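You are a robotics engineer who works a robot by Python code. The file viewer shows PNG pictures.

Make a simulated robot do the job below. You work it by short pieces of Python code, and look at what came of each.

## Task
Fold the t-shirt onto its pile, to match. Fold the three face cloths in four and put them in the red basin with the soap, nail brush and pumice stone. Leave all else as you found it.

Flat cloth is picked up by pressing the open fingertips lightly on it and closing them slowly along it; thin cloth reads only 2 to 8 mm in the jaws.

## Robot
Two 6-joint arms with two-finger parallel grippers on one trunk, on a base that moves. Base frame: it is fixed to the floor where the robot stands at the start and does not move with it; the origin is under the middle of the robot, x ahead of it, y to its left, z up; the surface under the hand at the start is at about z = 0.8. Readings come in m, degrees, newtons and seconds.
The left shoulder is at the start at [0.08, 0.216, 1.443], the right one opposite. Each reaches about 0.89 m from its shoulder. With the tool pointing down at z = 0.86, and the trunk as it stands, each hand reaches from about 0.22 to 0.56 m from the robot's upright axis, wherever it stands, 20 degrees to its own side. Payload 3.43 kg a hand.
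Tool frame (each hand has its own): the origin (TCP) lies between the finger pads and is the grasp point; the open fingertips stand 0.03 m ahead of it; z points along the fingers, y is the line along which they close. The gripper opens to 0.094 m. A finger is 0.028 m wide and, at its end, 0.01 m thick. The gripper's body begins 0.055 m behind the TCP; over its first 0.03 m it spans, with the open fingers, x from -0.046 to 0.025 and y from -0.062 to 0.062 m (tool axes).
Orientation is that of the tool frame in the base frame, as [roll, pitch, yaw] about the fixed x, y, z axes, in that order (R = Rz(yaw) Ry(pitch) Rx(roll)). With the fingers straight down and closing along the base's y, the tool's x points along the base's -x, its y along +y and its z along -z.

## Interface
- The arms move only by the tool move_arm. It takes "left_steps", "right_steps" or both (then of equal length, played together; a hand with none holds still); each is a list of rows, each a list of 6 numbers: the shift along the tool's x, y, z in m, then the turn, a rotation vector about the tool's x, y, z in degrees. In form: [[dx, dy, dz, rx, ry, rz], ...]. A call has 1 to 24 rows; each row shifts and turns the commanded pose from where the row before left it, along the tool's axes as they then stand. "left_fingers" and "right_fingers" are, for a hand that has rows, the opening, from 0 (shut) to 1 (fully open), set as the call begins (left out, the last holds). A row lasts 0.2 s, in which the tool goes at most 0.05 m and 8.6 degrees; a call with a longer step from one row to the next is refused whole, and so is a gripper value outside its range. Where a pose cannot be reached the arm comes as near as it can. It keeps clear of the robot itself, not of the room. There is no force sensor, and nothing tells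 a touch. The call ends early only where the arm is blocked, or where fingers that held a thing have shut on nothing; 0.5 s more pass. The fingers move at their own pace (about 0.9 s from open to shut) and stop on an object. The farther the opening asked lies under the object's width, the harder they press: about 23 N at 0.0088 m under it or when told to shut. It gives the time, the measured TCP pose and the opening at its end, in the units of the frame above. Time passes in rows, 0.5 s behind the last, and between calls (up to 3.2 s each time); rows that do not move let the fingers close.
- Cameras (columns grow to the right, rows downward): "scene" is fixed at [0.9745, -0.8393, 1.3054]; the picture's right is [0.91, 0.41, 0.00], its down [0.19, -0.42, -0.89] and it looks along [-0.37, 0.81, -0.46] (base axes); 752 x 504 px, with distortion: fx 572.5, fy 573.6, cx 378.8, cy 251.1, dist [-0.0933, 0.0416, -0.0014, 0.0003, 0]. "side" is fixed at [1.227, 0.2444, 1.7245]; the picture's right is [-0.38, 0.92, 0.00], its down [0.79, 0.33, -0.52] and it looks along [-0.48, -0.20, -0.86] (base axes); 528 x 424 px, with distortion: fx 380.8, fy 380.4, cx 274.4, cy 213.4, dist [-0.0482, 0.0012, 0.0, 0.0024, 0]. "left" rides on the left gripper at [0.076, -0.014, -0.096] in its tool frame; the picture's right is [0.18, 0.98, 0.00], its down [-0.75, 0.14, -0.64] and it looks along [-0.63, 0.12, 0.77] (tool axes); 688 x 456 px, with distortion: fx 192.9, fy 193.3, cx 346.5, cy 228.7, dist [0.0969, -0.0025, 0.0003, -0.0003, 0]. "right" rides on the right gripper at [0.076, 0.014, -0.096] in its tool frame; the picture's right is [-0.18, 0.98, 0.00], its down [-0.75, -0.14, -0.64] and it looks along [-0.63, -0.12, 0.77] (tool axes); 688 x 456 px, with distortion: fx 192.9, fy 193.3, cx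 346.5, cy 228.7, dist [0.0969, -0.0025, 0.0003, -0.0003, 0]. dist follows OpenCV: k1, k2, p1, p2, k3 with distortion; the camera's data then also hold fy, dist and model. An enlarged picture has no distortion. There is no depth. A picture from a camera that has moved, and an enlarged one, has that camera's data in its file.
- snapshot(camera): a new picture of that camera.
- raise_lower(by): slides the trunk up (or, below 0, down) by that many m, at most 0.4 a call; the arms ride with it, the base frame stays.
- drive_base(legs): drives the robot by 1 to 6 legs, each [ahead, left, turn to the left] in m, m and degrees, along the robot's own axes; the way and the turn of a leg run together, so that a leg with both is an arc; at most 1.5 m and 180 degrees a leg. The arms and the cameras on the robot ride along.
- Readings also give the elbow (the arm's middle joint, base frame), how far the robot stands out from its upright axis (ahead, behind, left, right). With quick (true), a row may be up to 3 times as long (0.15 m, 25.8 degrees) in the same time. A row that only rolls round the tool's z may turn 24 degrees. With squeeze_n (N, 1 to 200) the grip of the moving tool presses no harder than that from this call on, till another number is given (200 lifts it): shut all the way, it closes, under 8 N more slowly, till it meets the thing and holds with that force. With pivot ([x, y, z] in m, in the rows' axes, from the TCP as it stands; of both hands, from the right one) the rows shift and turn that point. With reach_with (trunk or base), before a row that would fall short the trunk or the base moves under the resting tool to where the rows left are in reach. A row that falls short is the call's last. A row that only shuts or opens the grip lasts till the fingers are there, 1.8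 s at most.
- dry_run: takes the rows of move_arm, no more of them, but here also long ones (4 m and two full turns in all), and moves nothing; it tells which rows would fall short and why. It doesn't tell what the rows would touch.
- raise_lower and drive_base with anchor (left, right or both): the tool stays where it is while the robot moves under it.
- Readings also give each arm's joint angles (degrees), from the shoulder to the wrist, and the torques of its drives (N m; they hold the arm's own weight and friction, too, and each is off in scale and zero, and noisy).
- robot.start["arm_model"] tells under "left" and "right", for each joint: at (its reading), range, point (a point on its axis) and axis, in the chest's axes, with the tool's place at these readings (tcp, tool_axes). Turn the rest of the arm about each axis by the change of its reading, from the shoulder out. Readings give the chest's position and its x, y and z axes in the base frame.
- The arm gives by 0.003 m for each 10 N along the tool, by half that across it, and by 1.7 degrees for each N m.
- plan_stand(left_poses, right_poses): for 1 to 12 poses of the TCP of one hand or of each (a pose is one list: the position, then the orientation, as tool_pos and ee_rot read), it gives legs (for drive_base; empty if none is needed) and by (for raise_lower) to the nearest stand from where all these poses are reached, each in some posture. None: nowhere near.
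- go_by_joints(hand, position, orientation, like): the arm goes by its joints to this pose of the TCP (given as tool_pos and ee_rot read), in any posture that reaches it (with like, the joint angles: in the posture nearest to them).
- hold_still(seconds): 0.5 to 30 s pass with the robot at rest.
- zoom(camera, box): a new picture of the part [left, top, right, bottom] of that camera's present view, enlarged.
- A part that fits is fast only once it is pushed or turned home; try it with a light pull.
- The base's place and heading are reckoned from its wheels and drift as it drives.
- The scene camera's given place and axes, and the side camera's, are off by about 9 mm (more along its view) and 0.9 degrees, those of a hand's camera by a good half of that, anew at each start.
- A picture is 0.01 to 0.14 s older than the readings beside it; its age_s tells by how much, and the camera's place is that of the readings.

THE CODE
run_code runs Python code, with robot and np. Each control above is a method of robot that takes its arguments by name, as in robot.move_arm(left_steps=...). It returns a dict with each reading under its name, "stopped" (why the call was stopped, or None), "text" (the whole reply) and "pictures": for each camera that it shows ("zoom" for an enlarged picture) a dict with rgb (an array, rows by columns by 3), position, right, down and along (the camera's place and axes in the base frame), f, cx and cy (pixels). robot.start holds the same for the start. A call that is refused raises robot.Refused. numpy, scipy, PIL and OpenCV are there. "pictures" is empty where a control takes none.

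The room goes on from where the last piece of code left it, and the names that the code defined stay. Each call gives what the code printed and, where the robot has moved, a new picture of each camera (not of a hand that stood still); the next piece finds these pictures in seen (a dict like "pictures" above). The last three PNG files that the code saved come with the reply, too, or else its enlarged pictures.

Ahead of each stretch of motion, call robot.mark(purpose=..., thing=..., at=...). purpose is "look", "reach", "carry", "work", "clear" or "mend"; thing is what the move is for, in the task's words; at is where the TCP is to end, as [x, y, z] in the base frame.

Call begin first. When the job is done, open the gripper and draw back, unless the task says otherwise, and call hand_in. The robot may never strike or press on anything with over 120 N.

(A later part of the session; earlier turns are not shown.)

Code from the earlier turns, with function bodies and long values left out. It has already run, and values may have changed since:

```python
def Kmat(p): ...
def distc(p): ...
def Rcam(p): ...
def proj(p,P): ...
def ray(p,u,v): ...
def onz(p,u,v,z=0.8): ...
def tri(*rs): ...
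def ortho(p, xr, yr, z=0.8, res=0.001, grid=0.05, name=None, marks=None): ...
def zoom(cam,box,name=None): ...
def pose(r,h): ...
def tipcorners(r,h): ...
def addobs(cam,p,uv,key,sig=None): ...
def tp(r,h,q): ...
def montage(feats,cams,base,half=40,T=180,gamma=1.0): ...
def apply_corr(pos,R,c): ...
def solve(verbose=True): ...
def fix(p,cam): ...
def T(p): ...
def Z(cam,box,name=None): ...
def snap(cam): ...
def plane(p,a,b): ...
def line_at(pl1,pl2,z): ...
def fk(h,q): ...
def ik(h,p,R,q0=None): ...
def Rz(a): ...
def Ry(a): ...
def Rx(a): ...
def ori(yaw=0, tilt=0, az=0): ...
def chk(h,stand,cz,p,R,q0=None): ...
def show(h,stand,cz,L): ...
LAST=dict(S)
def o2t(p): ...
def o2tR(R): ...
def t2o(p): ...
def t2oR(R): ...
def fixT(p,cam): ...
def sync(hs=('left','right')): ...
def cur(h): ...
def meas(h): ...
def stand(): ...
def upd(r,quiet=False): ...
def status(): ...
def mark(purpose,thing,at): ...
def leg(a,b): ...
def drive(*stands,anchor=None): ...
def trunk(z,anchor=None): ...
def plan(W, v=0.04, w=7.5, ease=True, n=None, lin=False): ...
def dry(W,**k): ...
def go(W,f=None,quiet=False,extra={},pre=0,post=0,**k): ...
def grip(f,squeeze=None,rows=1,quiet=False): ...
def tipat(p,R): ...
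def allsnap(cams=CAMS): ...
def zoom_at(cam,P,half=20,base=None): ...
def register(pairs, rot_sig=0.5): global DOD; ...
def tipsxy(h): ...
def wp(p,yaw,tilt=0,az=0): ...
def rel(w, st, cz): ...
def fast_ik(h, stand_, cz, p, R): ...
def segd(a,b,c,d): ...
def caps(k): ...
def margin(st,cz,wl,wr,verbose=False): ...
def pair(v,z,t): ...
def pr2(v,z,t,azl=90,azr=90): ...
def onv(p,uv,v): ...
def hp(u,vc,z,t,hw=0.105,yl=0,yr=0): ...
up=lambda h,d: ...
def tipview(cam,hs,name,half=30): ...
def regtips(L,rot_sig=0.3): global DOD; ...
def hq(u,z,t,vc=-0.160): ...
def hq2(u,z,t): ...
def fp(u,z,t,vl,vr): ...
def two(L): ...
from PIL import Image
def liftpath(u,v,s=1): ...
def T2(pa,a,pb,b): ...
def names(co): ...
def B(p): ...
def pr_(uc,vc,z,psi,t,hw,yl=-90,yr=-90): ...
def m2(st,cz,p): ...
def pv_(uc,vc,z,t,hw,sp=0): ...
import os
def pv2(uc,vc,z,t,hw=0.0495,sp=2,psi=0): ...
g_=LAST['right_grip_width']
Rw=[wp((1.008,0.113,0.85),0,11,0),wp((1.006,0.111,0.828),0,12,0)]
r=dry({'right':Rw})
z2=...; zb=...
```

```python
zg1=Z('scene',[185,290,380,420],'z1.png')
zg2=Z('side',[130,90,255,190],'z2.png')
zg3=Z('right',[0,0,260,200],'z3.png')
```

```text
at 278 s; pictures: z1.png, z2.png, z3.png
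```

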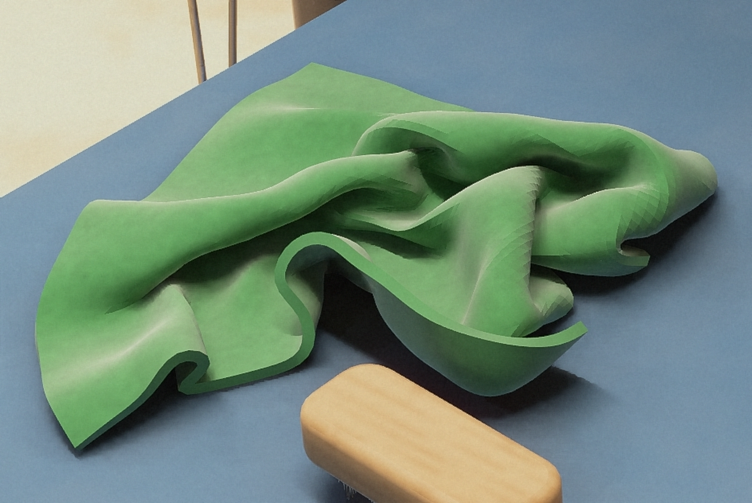

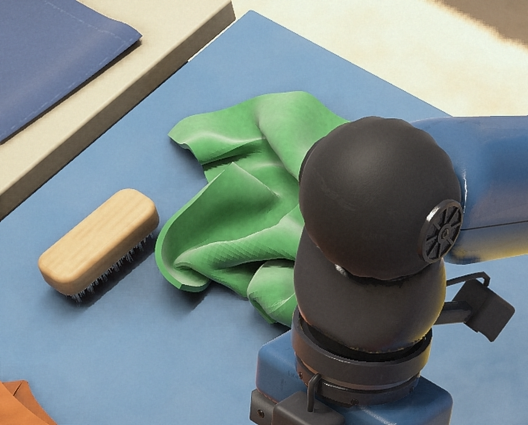

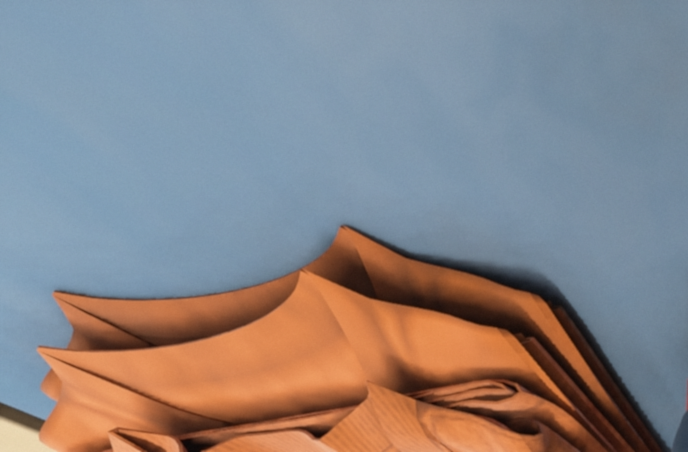

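```python
K1=onz(zg1,312,65,0.804); K2=onz(zg1,75,445,0.805); print(K1,K2, T2(zg1,(75,445),zg2,(168,135)))
for p in [(250,97),(215,125),(170,175),(400,88),(470,110),(45,380),(36,335),(60,255),(90,203),(130,410),(160,380)]:
    print(p,onz(zg1,*p,0.805))
st_=(0.17,-0.03,0)
print(m2(st_,1.465,(wp((0.53,-0.11,0.801),-80),wp((0.605,-0.27,0.801),130))))
print(LAST.keys())
```

```text
[ 0.5009 -0.0822  0.804 ] [ 0.6125 -0.2956  0.805 ] (array([ 0.6119, -0.295 ,  0.8041]), [0.00023269989707395194, 0.00023269989707382026])
(250, 97) [ 0.4994 -0.1161  0.805 ]
(215, 125) [ 0.5037 -0.139   0.805 ]
(170, 175) [ 0.5165 -0.1736  0.805 ]
(400, 88) [ 0.5459 -0.0742  0.805 ]
(470, 110) [ 0.5815 -0.0693  0.805 ]
(45, 380) [ 0.5774 -0.2807  0.805 ]
(36, 335) [ 0.5548 -0.2672  0.805 ]
(60, 255) [ 0.5235 -0.2324  0.805 ]
(90, 203) [ 0.5058 -0.2044  0.805 ]
(130, 410) [ 0.6137 -0.2735  0.805 ]
(160, 380) [ 0.6099 -0.2573  0.805 ]
(0.011, 0.056)
dict_keys(['stopped', 'text', 'time_s', 'left_tool_pos', 'left_ee_rot', 'left_grip_width', 'left_joint angles', 'left_joint torques', 'left_elbow', 'right_tool_pos', 'right_ee_rot', 'right_grip_width', 'right_joint angles', 'right_joint torques', 'right_elbow', 'trunk travel left (down, up)', 'robot x, y, heading', 'stands out', 'chest position', 'chest axes', 'pictures', 'arm_model', "left joints allow a turn about the tool's z of", "right joints allow a turn about the tool's z of"])
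at 278 s; pictures: none, as the robot has not moved
```

```python
print(LAST['stands out'],LAST['trunk travel left (down, up)'])
st_=(0.15,-0.05,0)
margin(st_,1.465,wp((0.532,-0.107,0.801),-85),wp((0.5965,-0.2585,0.801),-22),verbose=True)
mark('reach','green face cloth',(0.59,-0.26,0.83))
trunk(1.465)
drive(st_)
zg2=Z('side',[130,90,255,190],'z2.png')
```

```text
[0.62, 0.37, 0.38, 0.36] [-0.622, 0.218]
lbody 0.019 {'left': [-42, 10, 73, 83], 'right': [-1, 3, 81, 84]} 0.04
t=280.2 stand [0.259 0.319 0.229] chest z 1.462
  left [0.7851 0.4589 1.1179] off mm [0. 0. 0.] deg 0.0 grip 0.0503 q [ -12.4    8.8  123.6   -6.3 -102.9  -80.7] tq [ 0.52 11.07  6.28 -0.09  0.52 -0.04] el [0.43 0.52 1.11]
  right [0.8577 0.1081 1.1244] off mm [0. 0. 0.] deg 0.0 grip 0.0452 q [  -0.6   22.5  107.    -0.2 -107.6    0.6] tq [ 0.74 15.08  7.83 -0.08  0.24 -0.28] el [0.51 0.11 1.14]
t=283.4 stand [ 0.142 -0.057 -0.071] chest z 1.462
  left [0.6723 0.0848 1.118 ] off mm [0. 0. 0.] deg 0.0 grip 0.0503 q [ -12.4    8.8  123.6   -6.3 -102.9  -80.7] tq [ 0.85 10.87  5.95  0.07  0.63  0.01] el [0.32 0.14 1.11]
  right [ 0.7429 -0.2657  1.1248] off mm [0. 0. 0.] deg 0.0 grip 0.0452 q [  -0.6   22.5  107.1   -0.2 -107.7    0.6] tq [ 0.58 15.02  7.37 -0.2   0.26 -0.26] el [ 0.4  -0.27  1.14]
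at 283 s; pictures: scene, right, left, side, z2.png
```

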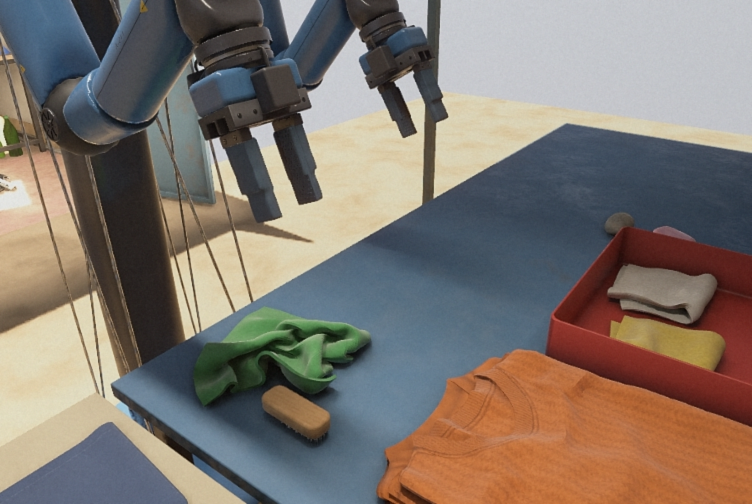

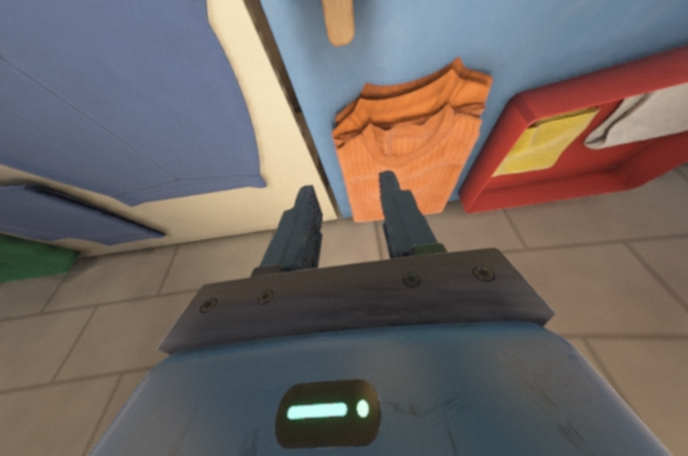

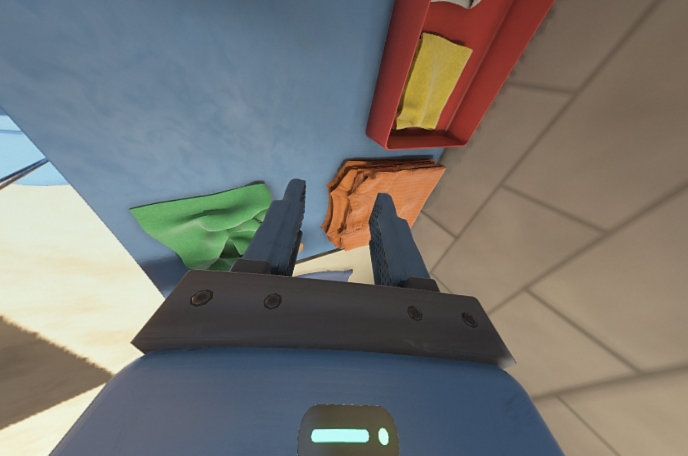

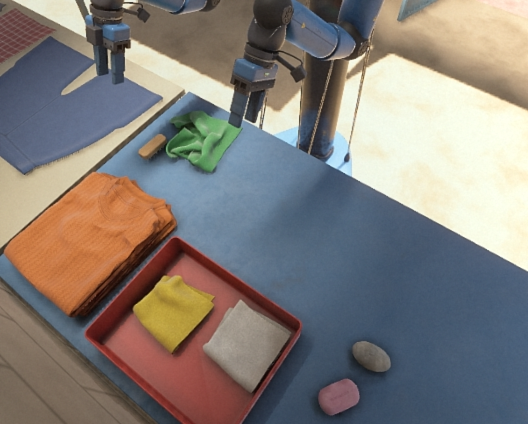

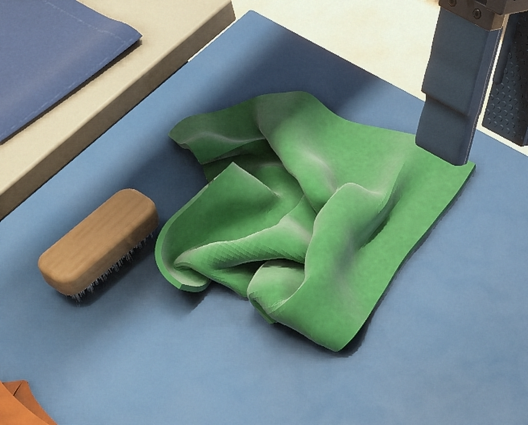

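```python
zl=Z('left',[105,185,165,225])
import cv2
def corner_guess(p,P):
    return proj(p,np.array(P))
print(corner_guess(zl,K1))
Image.fromarray(zl['rgb']).save('z1.png')
zt=tipview('scene',['left','right'],'z2.png',half=40)
ortho(zg2,(0.46,0.80),(-0.34,-0.02),z=0.808,name='o1.png',res=0.0005,grid=0.025)
```

```text
[[340.7244 241.148 ]]
at 283 s; pictures: z1.png, z2.png, o1.png
```

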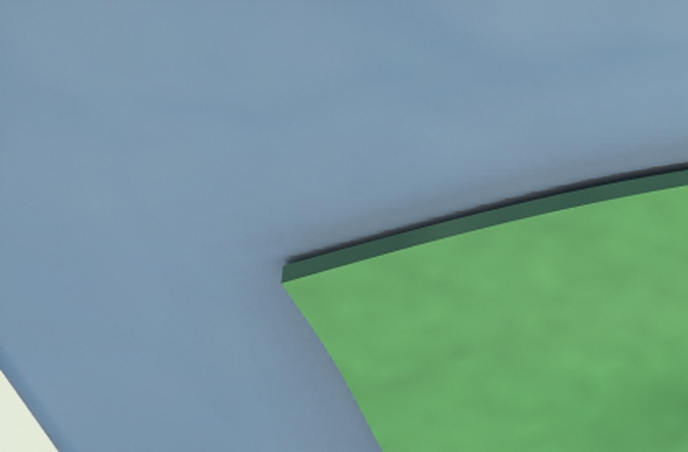

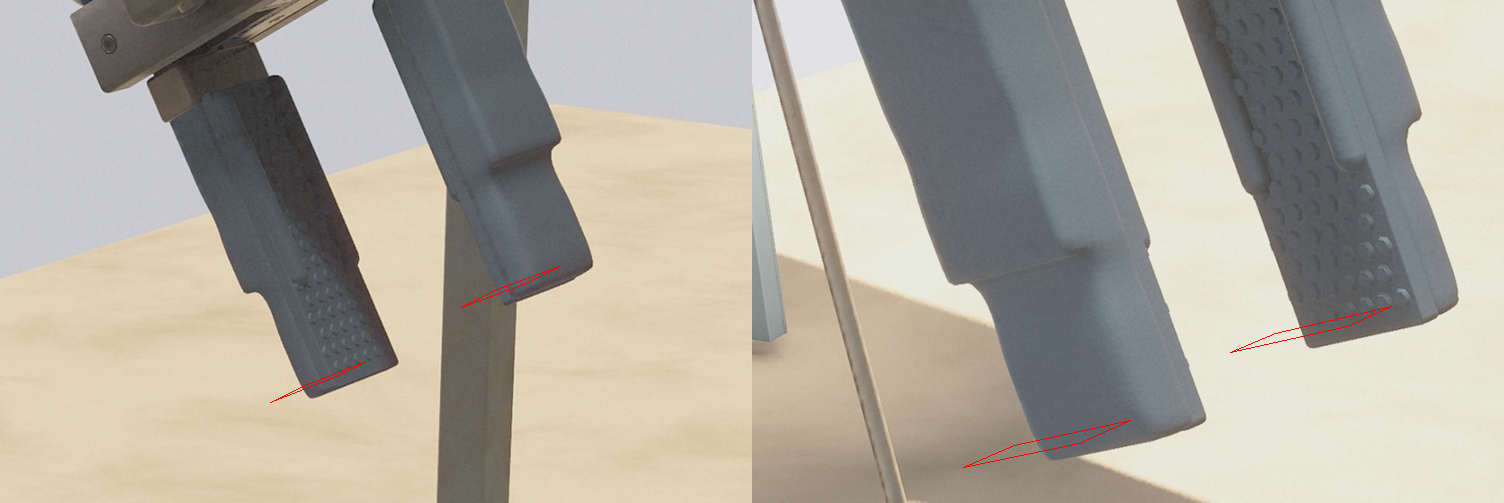

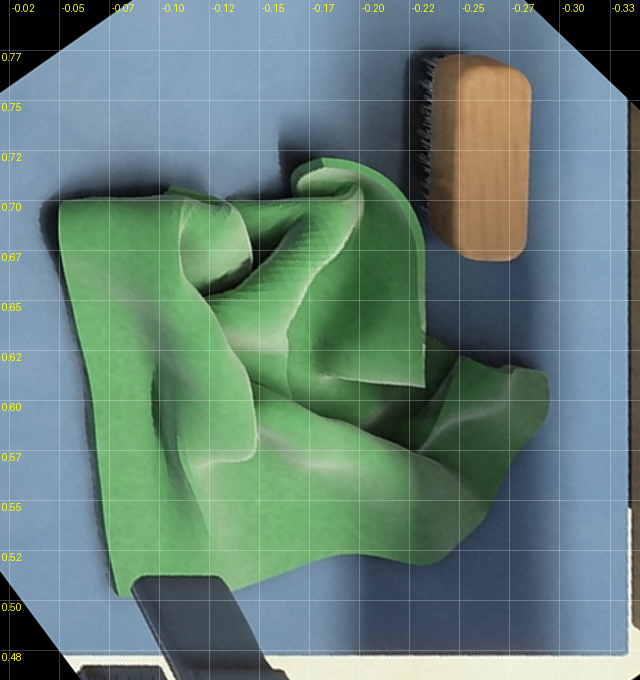

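```python
k1s=onz(zl,282,283,0.804); print(k1s,K1)
zl2=Z('left',[395,15,485,75],'z1.png')
```

```text
[ 0.4926 -0.0879  0.804 ] [ 0.5009 -0.0822  0.804 ]
at 283 s; pictures: z1.png
```

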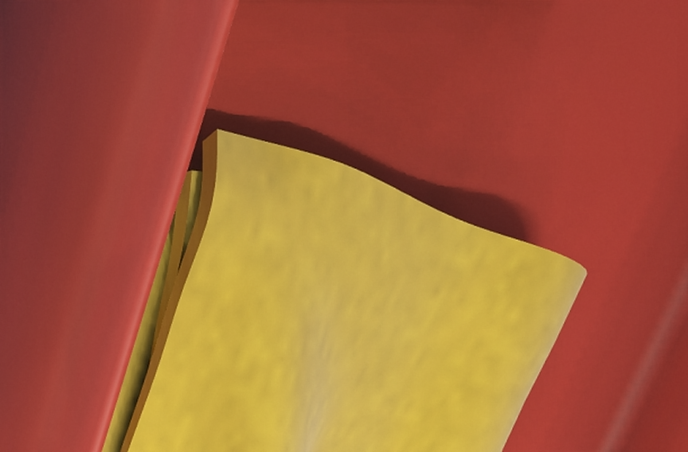

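```python
y1=onz(zl2,217,129,0.82); print(y1)
register([(k1s[:2],K1[:2]),(y1[:2],(0.9955,0.218))]); print(stand())
Lw=[wp((0.61,-0.02,0.97),-90,15,0),wp((0.545,-0.092,0.87),-87,2,0),wp((0.533,-0.104,0.842),-87)]
Rw=[wp((0.68,-0.265,0.97),-20,10,0),wp((0.61,-0.265,0.88),-40,1,0),wp((0.597,-0.262,0.85),-45)]
print([m2(stand(),1.462,p_) for p_ in zip(Lw,Rw)])
W={'left':Lw,'right':Rw}
r=dry(W); print(r['text'][:300])
if 'every row' in r['text']:
    go(W,f={'left':0.038,'right':0.04})
    zl=Z('left',[200,90,520,280],'z1.png'); zr=Z('right',[200,80,520,280],'z2.png')
    z3=Z('scene',[170,270,380,420],'z3.png')
```

```text
[0.9848 0.2103 0.82  ]
shift [0.0095 0.0067 0.0433] res mm [ 1.3  0.8 -1.3 -0.8] DOD [0.0123 0.0026 0.5219]
[ 0.1518 -0.0509 -0.0281]
[(0.033, 0.044), (0.021, 0.059), (0.019, 0.054)]
10 rows: every row is in reach
every row is in reach
t=286.4 stand [ 0.152 -0.051 -0.028] chest z 1.462
  left [ 0.5323 -0.1044  0.8729] off mm [-0.7 -0.4  0.9] deg 0.3 grip 0.0384 q [-42.4   7.3  84.1  -0.3 -91.2 -44.5] tq [ 0.87 10.04  6.58  0.01 -0.05 -0.04] el [0.3  0.11 1.11]
  right [ 0.5973 -0.2623  0.8794] off mm [ 0.3 -0.3 -0.6] deg 0.1 grip 0.0402 q [ -0.5   1.   92.8   0.  -93.8  45.3] tq [ 0.4   9.54  7.8  -0.06 -0.09 -0.23] el [ 0.28 -0.26  1.1 ]
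at 286 s; pictures: scene, right, left, side, z1.png, z2.png, z3.png
```

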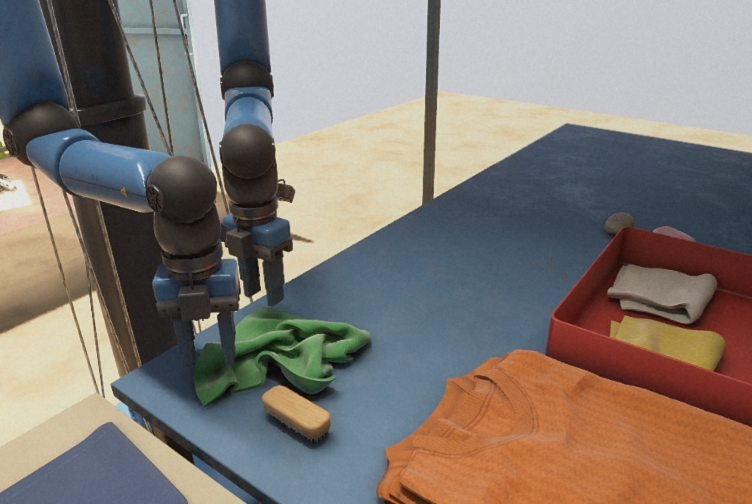

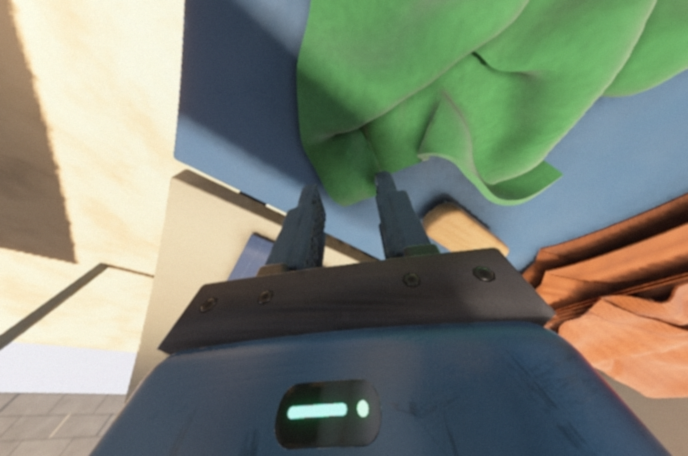

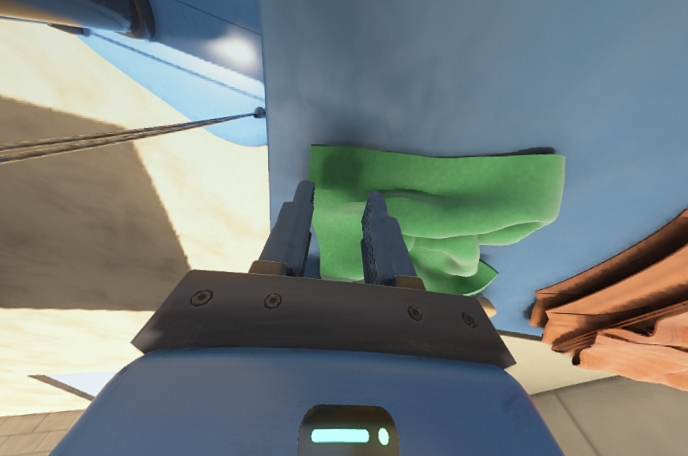

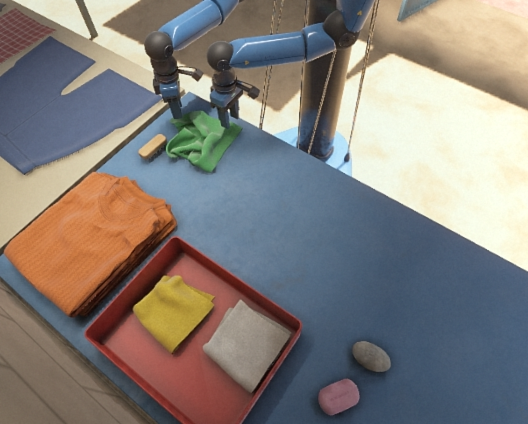

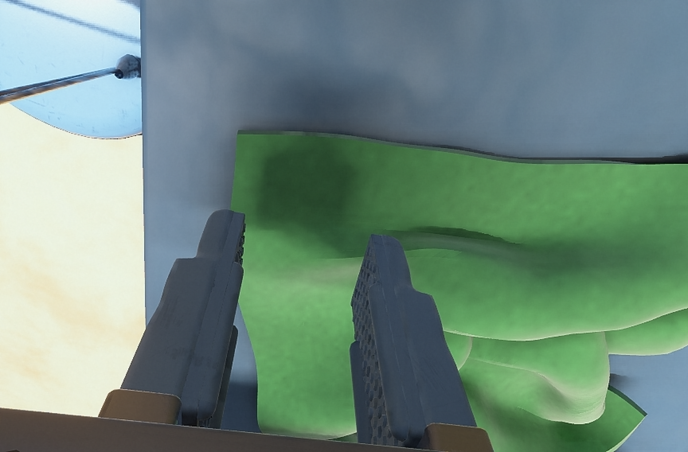

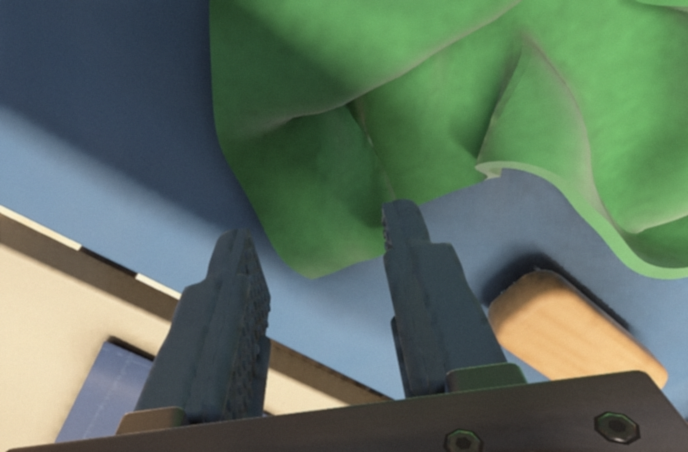

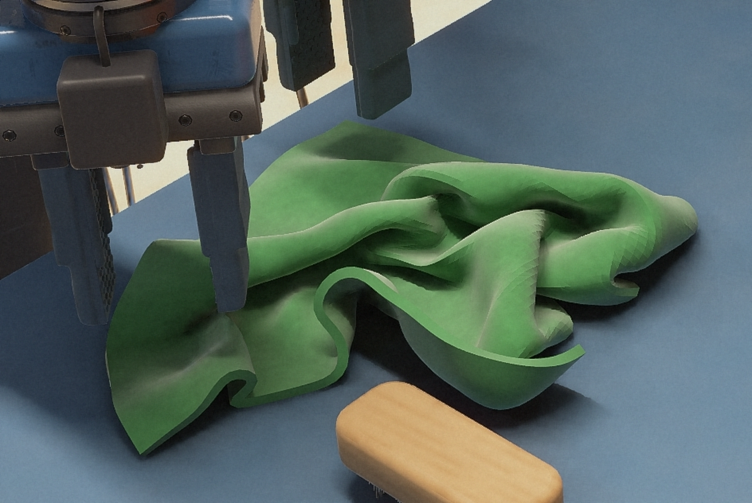

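```python
ortho(zr,(0.52,0.68),(-0.32,-0.18),z=0.808,name='o1.png',res=0.0003,grid=0.02,marks=tipsxy('right'))
ortho(zl,(0.47,0.63),(-0.18,-0.04),z=0.805,name='o2.png',res=0.0003,grid=0.02,marks=tipsxy('left'))
im=np.hstack([np.array(Image.open(n_).convert('RGB')) for n_ in ('o2.png','o1.png')]); Image.fromarray(im).save('o4.png')
for n_ in ('o1.png','o2.png'): os.remove(n_)
print('ridge',T2(zr,(352,103),z3,(228,312)), T2(zr,(392,200),z3,(252,375)))
print('K2',T2(zr,(312,277),z3,(143,453)))
```

```text
ridge (array([ 0.5839, -0.2261,  0.8151]), [0.00020787649637529177, 0.0002078764963754009]) (array([ 0.6187, -0.2449,  0.8112]), [0.00044892501068920026, 0.0004489250106890978])
K2 (array([ 0.6144, -0.2956,  0.8054]), [5.461722470527582e-05, 5.4617224705205434e-05])
at 286 s; pictures: o4.png
```

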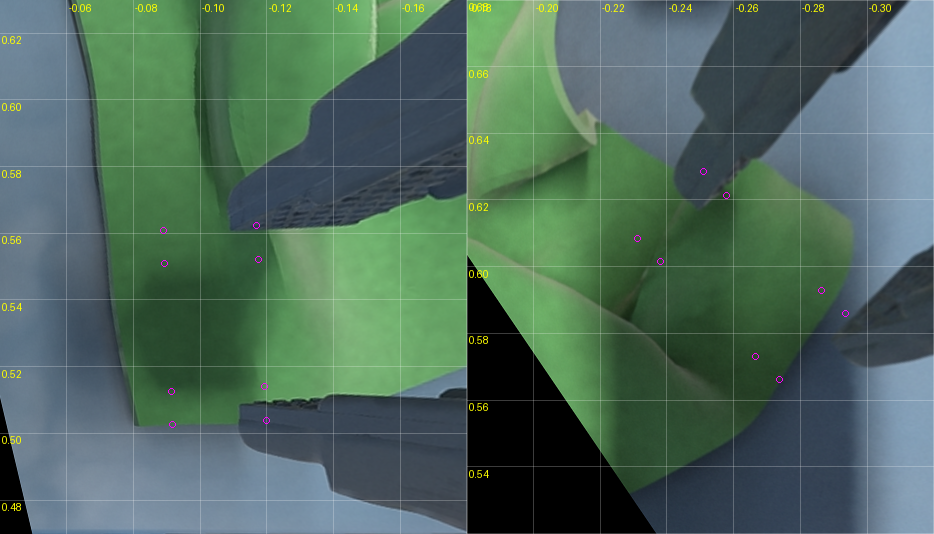

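```python
zc=Z('scene',[190,345,260,412],'z1.png')
E=[onz(zr,x_,y_,0.805) for x_,y_ in [(312,277),(290,268),(270,240),(245,195),(222,155)]]
print(np.round(E,4))
print('lower fold',onz(z3,231,400,0.805),'lip',onz(z3,255,383,0.815))
```

```text
[[ 0.6146 -0.2958  0.805 ]
 [ 0.6037 -0.2973  0.805 ]
 [ 0.5892 -0.2903  0.805 ]
 [ 0.5707 -0.2785  0.805 ]
 [ 0.5561 -0.2695  0.805 ]]
lower fold [ 0.6175 -0.2551  0.805 ] lip [ 0.6276 -0.25    0.815 ]
at 286 s; pictures: z1.png
```

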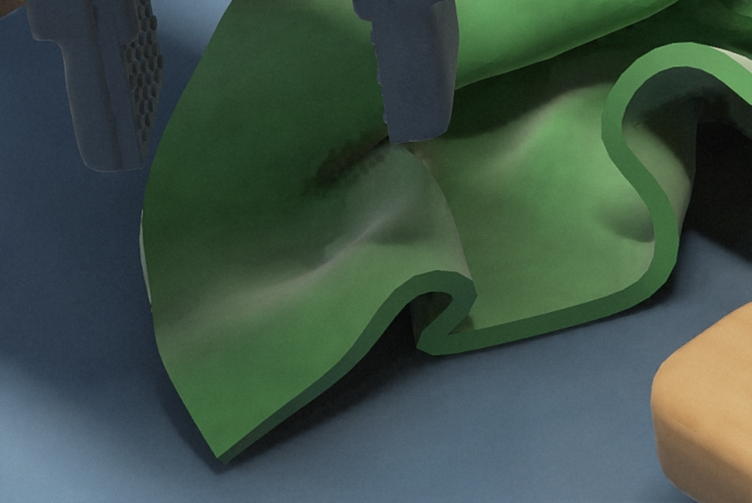

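```python
Lw=[wp((0.534,-0.101,0.818),-87),wp((0.534,-0.101,0.801),-87)]
Rw=[wp((0.5995,-0.277,0.826),-28,4,64),wp((0.5997,-0.2764,0.7995),-26,4,64)]
W={'left':Lw,'right':Rw}
r=dry(W); print(r['text'][:300])
if 'every row' in r['text']:
    mark('reach','green face cloth',Rw[-1][0])
    go(W,f={'left':0.038,'right':0.036})
    z0=Z('scene',[180,330,270,416],'z0.png')
    dz=[(meas(h)[0]-cur(h)[0])[2] for h in ('left','right')]
    print(dz)
    if min(dz)>0.0012 and max(dz)<0.0045:
        grip({'left':0,'right':0},squeeze=7.5)
    z1=Z('scene',[180,290,320,420],'z1.png')
    z2=Z('right',[260,110,440,230],'z2.png')
```

```text
4 rows: every row is in reach
every row is in reach
t=287.6 stand [ 0.152 -0.051 -0.028] chest z 1.462
  left [ 0.5334 -0.1011  0.834 ] off mm [-0.6 -0.1  3. ] deg 0.4 grip 0.0384 q [-41.9   8.3  75.6  -0.3 -83.7 -45. ] tq [ 0.35  9.55  4.44  0.19 -0.09 -0.04] el [0.3  0.11 1.11]
  right [ 0.5999 -0.2784  0.8329] off mm [ 1.1 -0.1  3.5] deg 0.5 grip 0.036 q [  4.4   1.7  83.3   4.2 -83.3  20.9] tq [ 0.36  5.57  5.04  0.26 -0.33 -0.23] el [ 0.28 -0.27  1.1 ]
[np.float64(0.0029999999999998916), np.float64(0.0034730784922053504)]
t=290.4 stand [ 0.152 -0.051 -0.028] chest z 1.462
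  left [ 0.5337 -0.1013  0.8339] off mm [-0.3 -0.3  2.9] deg 0.3 grip 0.0066 q [-41.8   8.5  75.5  -0.1 -84.  -45.2] tq [ 0.92  8.74  4.47 -0.12 -0.15  0.03] el [0.3  0.11 1.11]
  right [ 0.6    -0.2783  0.8327] off mm [ 1.2 -0.1  3.3] deg 0.8 grip 0.0059 q [  4.5   1.6  83.5   4.4 -83.3  20.6] tq [ 1.32  6.31  5.3  -0.62 -0.25 -0.25] el [ 0.28 -0.27  1.1 ]
at 290 s; pictures: scene, right, left, side, z0.png, z1.png, z2.png
```

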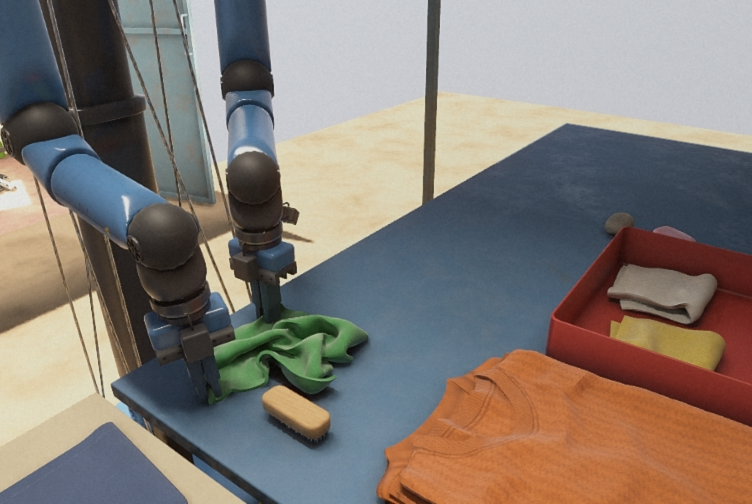

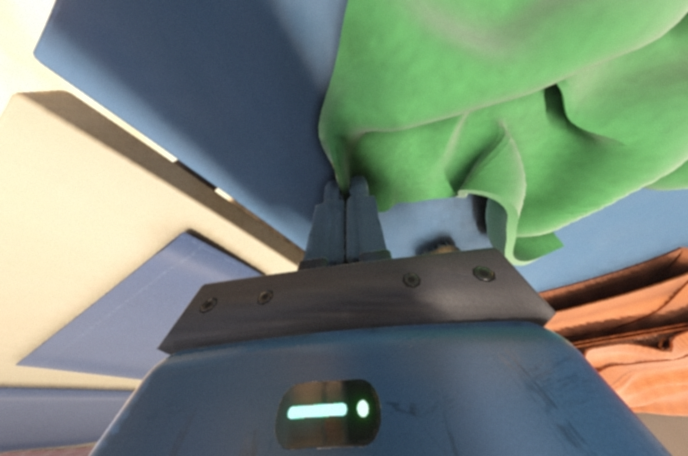

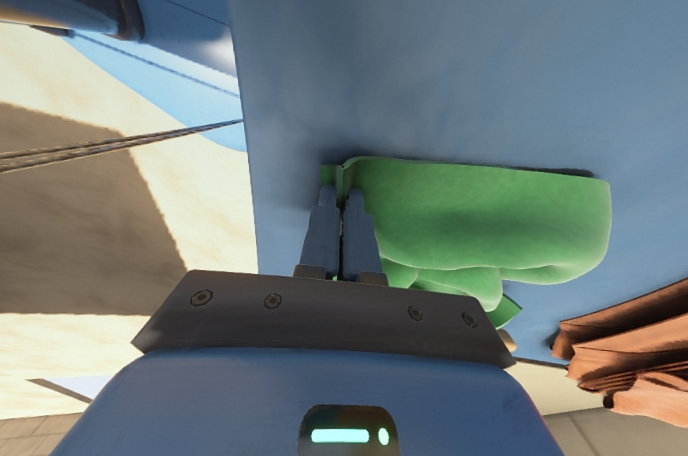

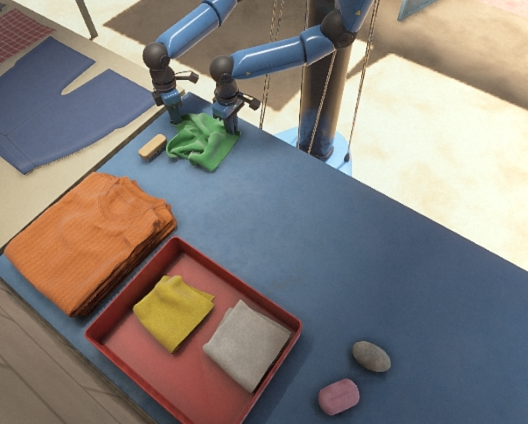

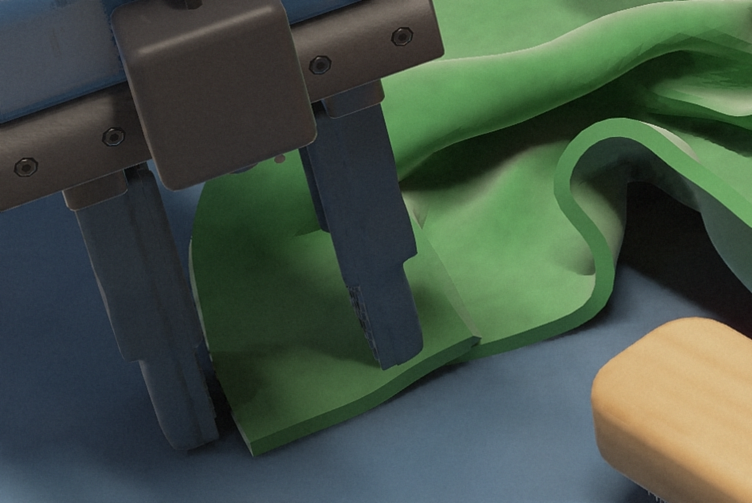

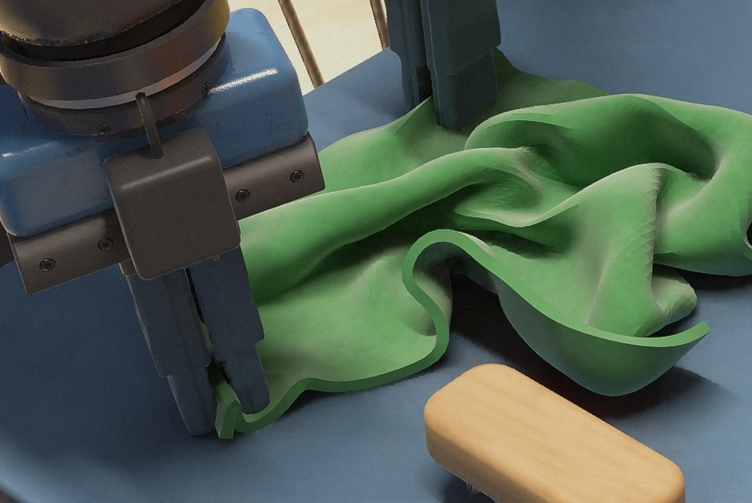

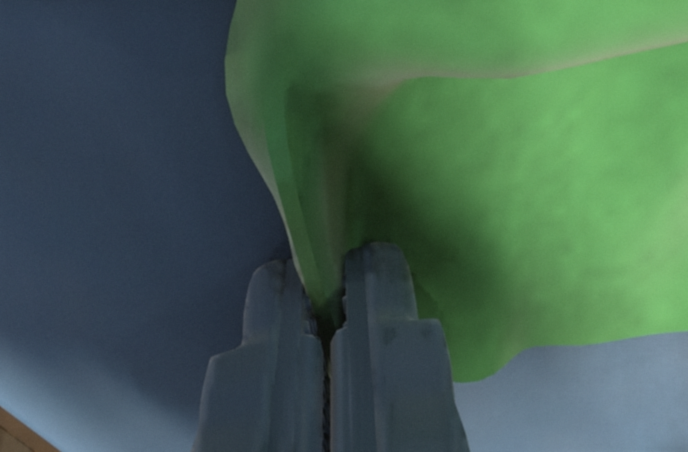

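```python
Lw=[wp((0.534,-0.098,0.83),-87),wp((0.55,-0.04,0.90),-90,4,0),wp((0.60,0.04,1.0),-90,26,0),wp((0.68,0.076,1.085),-90,42,0)]
Rw=[wp((0.597,-0.272,0.83),-35,3,50),wp((0.585,-0.245,0.90),-62,4,10),wp((0.61,-0.186,1.0),-88,26,0),wp((0.68,-0.157,1.085),-90,42,0)]
print([m2(stand(),1.462,p_) for p_ in zip(Lw,Rw)])
W={'left':Lw,'right':Rw}
r=dry(W); print(r['text'][:300])
if 'every row' in r['text']:
    mark('work','green face cloth',Rw[-1][0])
    go(W,f={'left':0,'right':0},extra={'squeeze_n':200},pre=2)
    z1=Z('scene',[200,80,500,380],'z1.png')
    z2=Z('side',[130,40,330,200],'z2.png')
```

```text
[(0.02, 0.053), (0.028, 0.042), (0.035, 0.034), (0.038, 0.037)]
14 rows: every row is in reach
every row is in reach
t=294.1 stand [ 0.152 -0.051 -0.028] chest z 1.462
  left [0.6596 0.0752 1.1089] off mm [-0.3 -0.8  1.6] deg 0.5 grip 0.006 q [-17.4  -1.9 129.1 -11.4 -86.4 -76.3] tq [ 1.37  7.32  6.84 -0.97  0.73  0.06] el [0.26 0.16 1.1 ]
  right [ 0.6603 -0.1557  1.1076] off mm [0.3 1.3 0.3] deg 0.3 grip 0.0046 q [-20.7  -0.8 127.7 -13.4 -86.7 106.5] tq [ 1.9   7.69  8.58 -1.06  0.63 -0.19] el [ 0.26 -0.25  1.1 ]
at 295 s; pictures: scene, right, left, side, z1.png, z2.png
```

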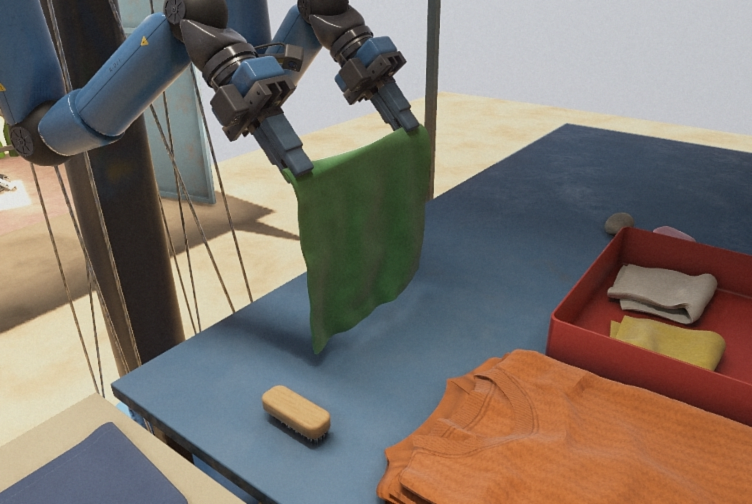

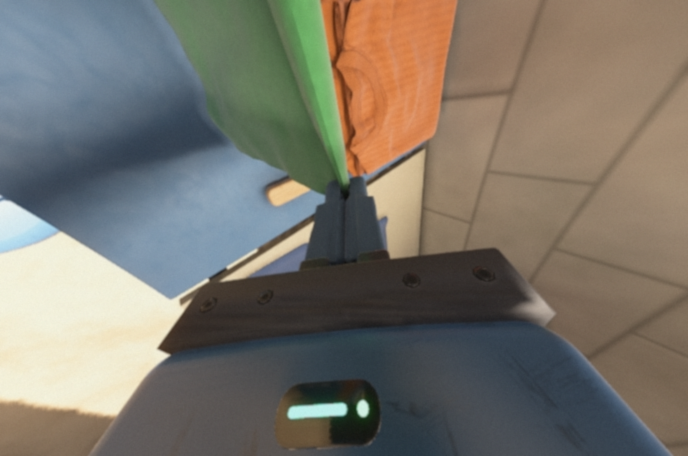

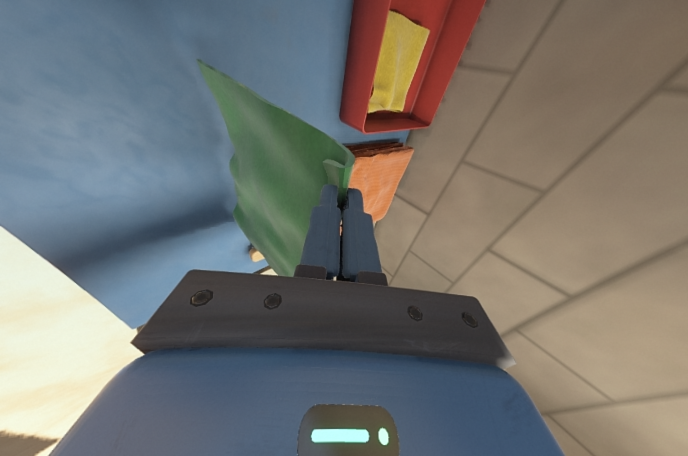

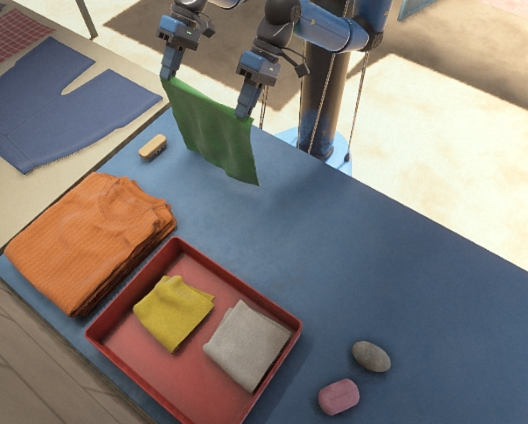

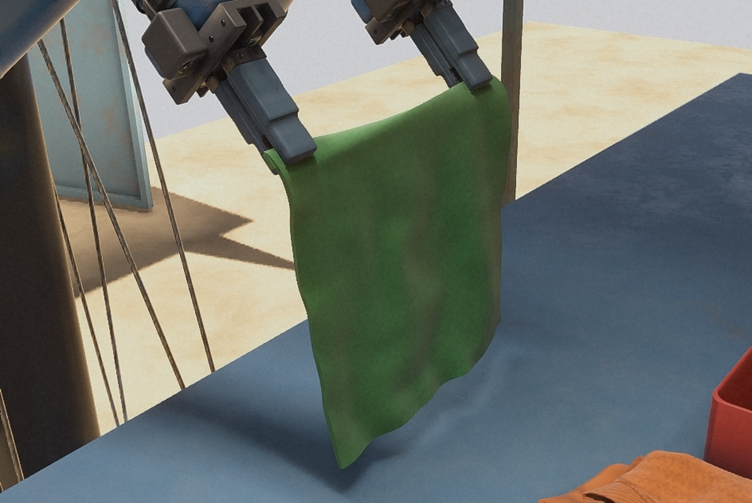

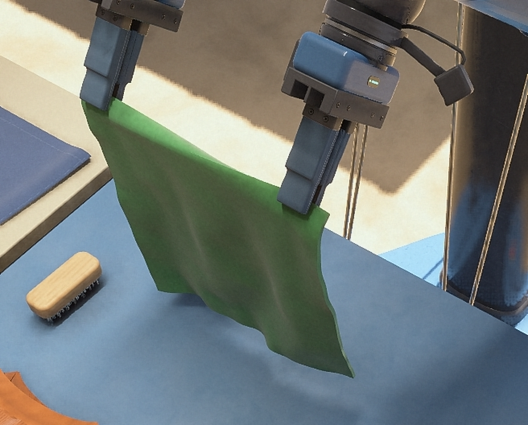

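```python
print(T2(z1,(341,468),z2,(158,290)))
mark('work','green face cloth',(0.535,0.085,0.85))
drive((0.258,0.14,0))
vc=0.20; hw=0.1145
LAYG=[(0.80,vc,1.085,42),(0.805,vc,1.066,42),(0.775,vc,1.045,40),(0.72,vc,0.995,33),(0.66,vc,0.94,24),(0.60,vc,0.882,14),(0.555,vc,0.84,6),(0.535,vc,0.817,3)]
Ls=[fp(u_,z_,t_,v_+hw,v_-hw) for u_,v_,z_,t_ in LAYG]
Ls=[(wp((u_,v_+hw,z_),-90,t_,0),wp((u_,v_-hw,z_),-90,t_,0)) for u_,v_,z_,t_ in LAYG]
print([m2(stand(),1.462,p_) for p_ in Ls])
r=dry(two(Ls)); print(r['text'][:300])
zt=tipview('side',['left','right'],'z2.png',half=40)
```

```text
(array([ 0.6849, -0.1444,  0.8253]), [0.009655814368536455, 0.00965581436853613])
t=297.3 stand [ 0.263  0.151 -0.028] chest z 1.462
  left [0.7689 0.2733 1.1087] off mm [0. 0. 0.] deg 0.0 grip 0.006 q [-17.4  -1.9 129.1 -11.5 -86.3 -76.3] tq [ 2.24  7.75  6.39 -0.85  0.7  -0.06] el [0.37 0.36 1.1 ]
  right [0.7697 0.0424 1.108 ] off mm [0. 0. 0.] deg 0.0 grip 0.0046 q [-20.7  -0.8 127.8 -13.4 -86.7 106.5] tq [ 2.63  8.35  7.96 -1.03  0.5  -0.26] el [ 0.37 -0.06  1.1 ]
[(0.042, 0.036), (0.04, 0.035), (0.034, 0.033), (0.033, 0.038), (0.041, 0.035), (0.044, 0.027), (0.041, 0.023), (0.039, 0.022)]
12 rows: every row is in reach
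every row is in reach
at 298 s; pictures: scene, right, left, side, z2.png
```

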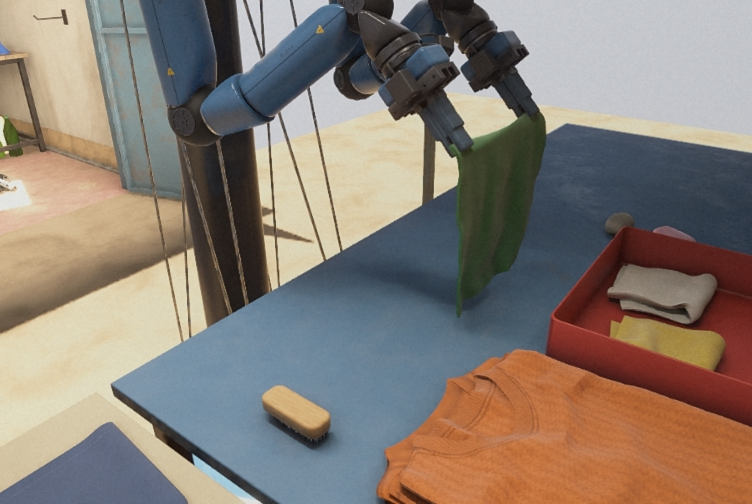

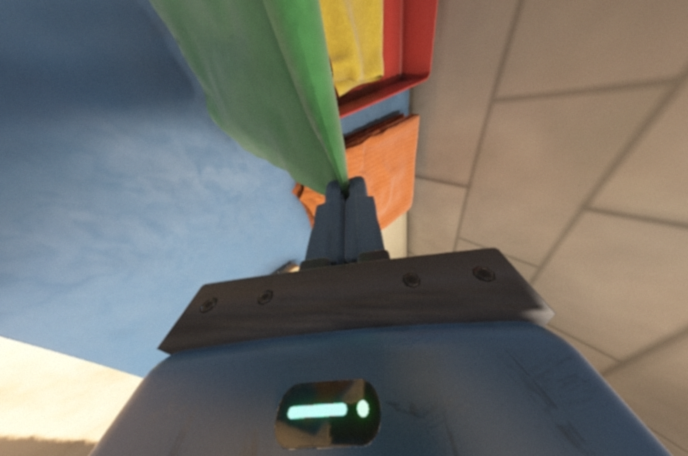

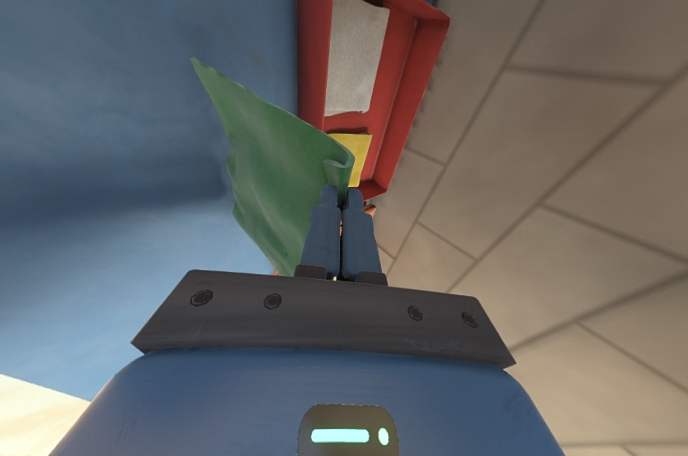

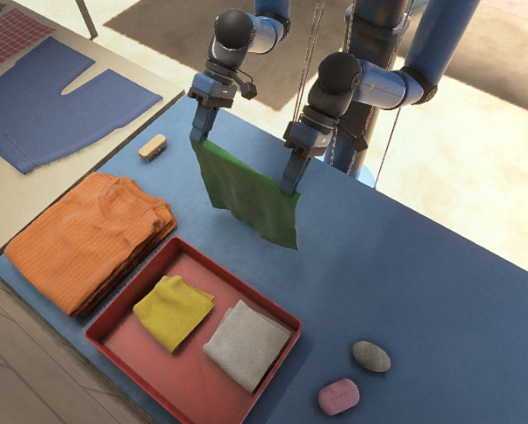

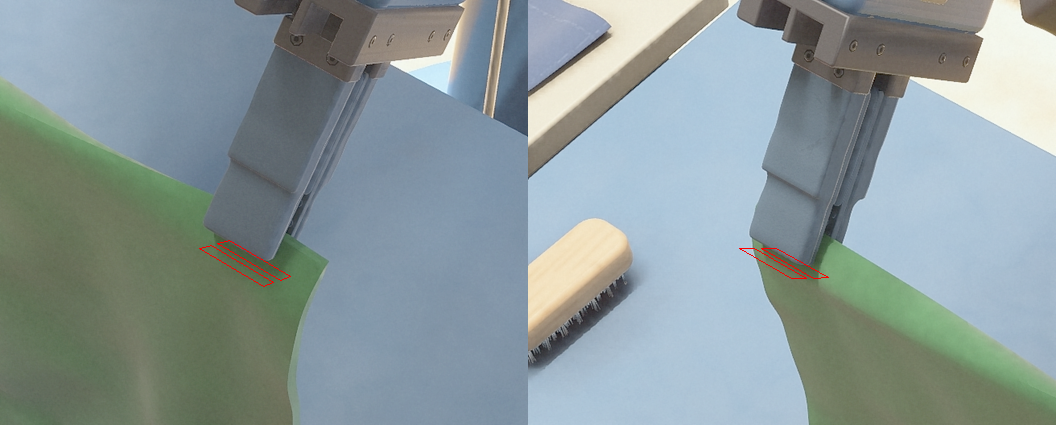

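```python
LAYG=[(0.81,vc,1.083,42),(0.812,vc,1.064,42),(0.782,vc,1.044,40),(0.727,vc,0.995,33),(0.667,vc,0.94,24),(0.607,vc,0.882,14),(0.562,vc,0.84,6),(0.542,vc,0.815,3)]
Ls=[(wp((u_,v_+hw,z_),-90,t_,0),wp((u_,v_-hw,z_),-90,t_,0)) for u_,v_,z_,t_ in LAYG]
r=dry(two(Ls)); print(r['text'][:300])
if 'every row' in r['text']:
    go(two(Ls))
    z1=Z('scene',[280,190,530,360],'z1.png')
    z2=Z('side',[210,120,400,290],'z2.png')
```

```text
12 rows: every row is in reach
every row is in reach
t=303.2 stand [ 0.263  0.151 -0.028] chest z 1.462
  left [0.539  0.3122 0.845 ] off mm [-1.4 -2.3  0. ] deg 0.4 grip 0.0059 q [-15.4 -25.4 109.6  -1.  -81.  -74.2] tq [ 0.38  0.56  6.87 -0.32  0.02  0.01] el [0.23 0.4  1.12]
  right [0.5395 0.0838 0.8454] off mm [-0.9 -1.7  0.4] deg 0.3 grip 0.0046 q [-39.3 -17.8 104.4  -1.7 -84.1 129.5] tq [ 0.94  2.8   7.52 -0.22 -0.4  -0.25] el [ 0.28 -0.12  1.11]
at 303 s; pictures: scene, right, left, side, z1.png, z2.png
```

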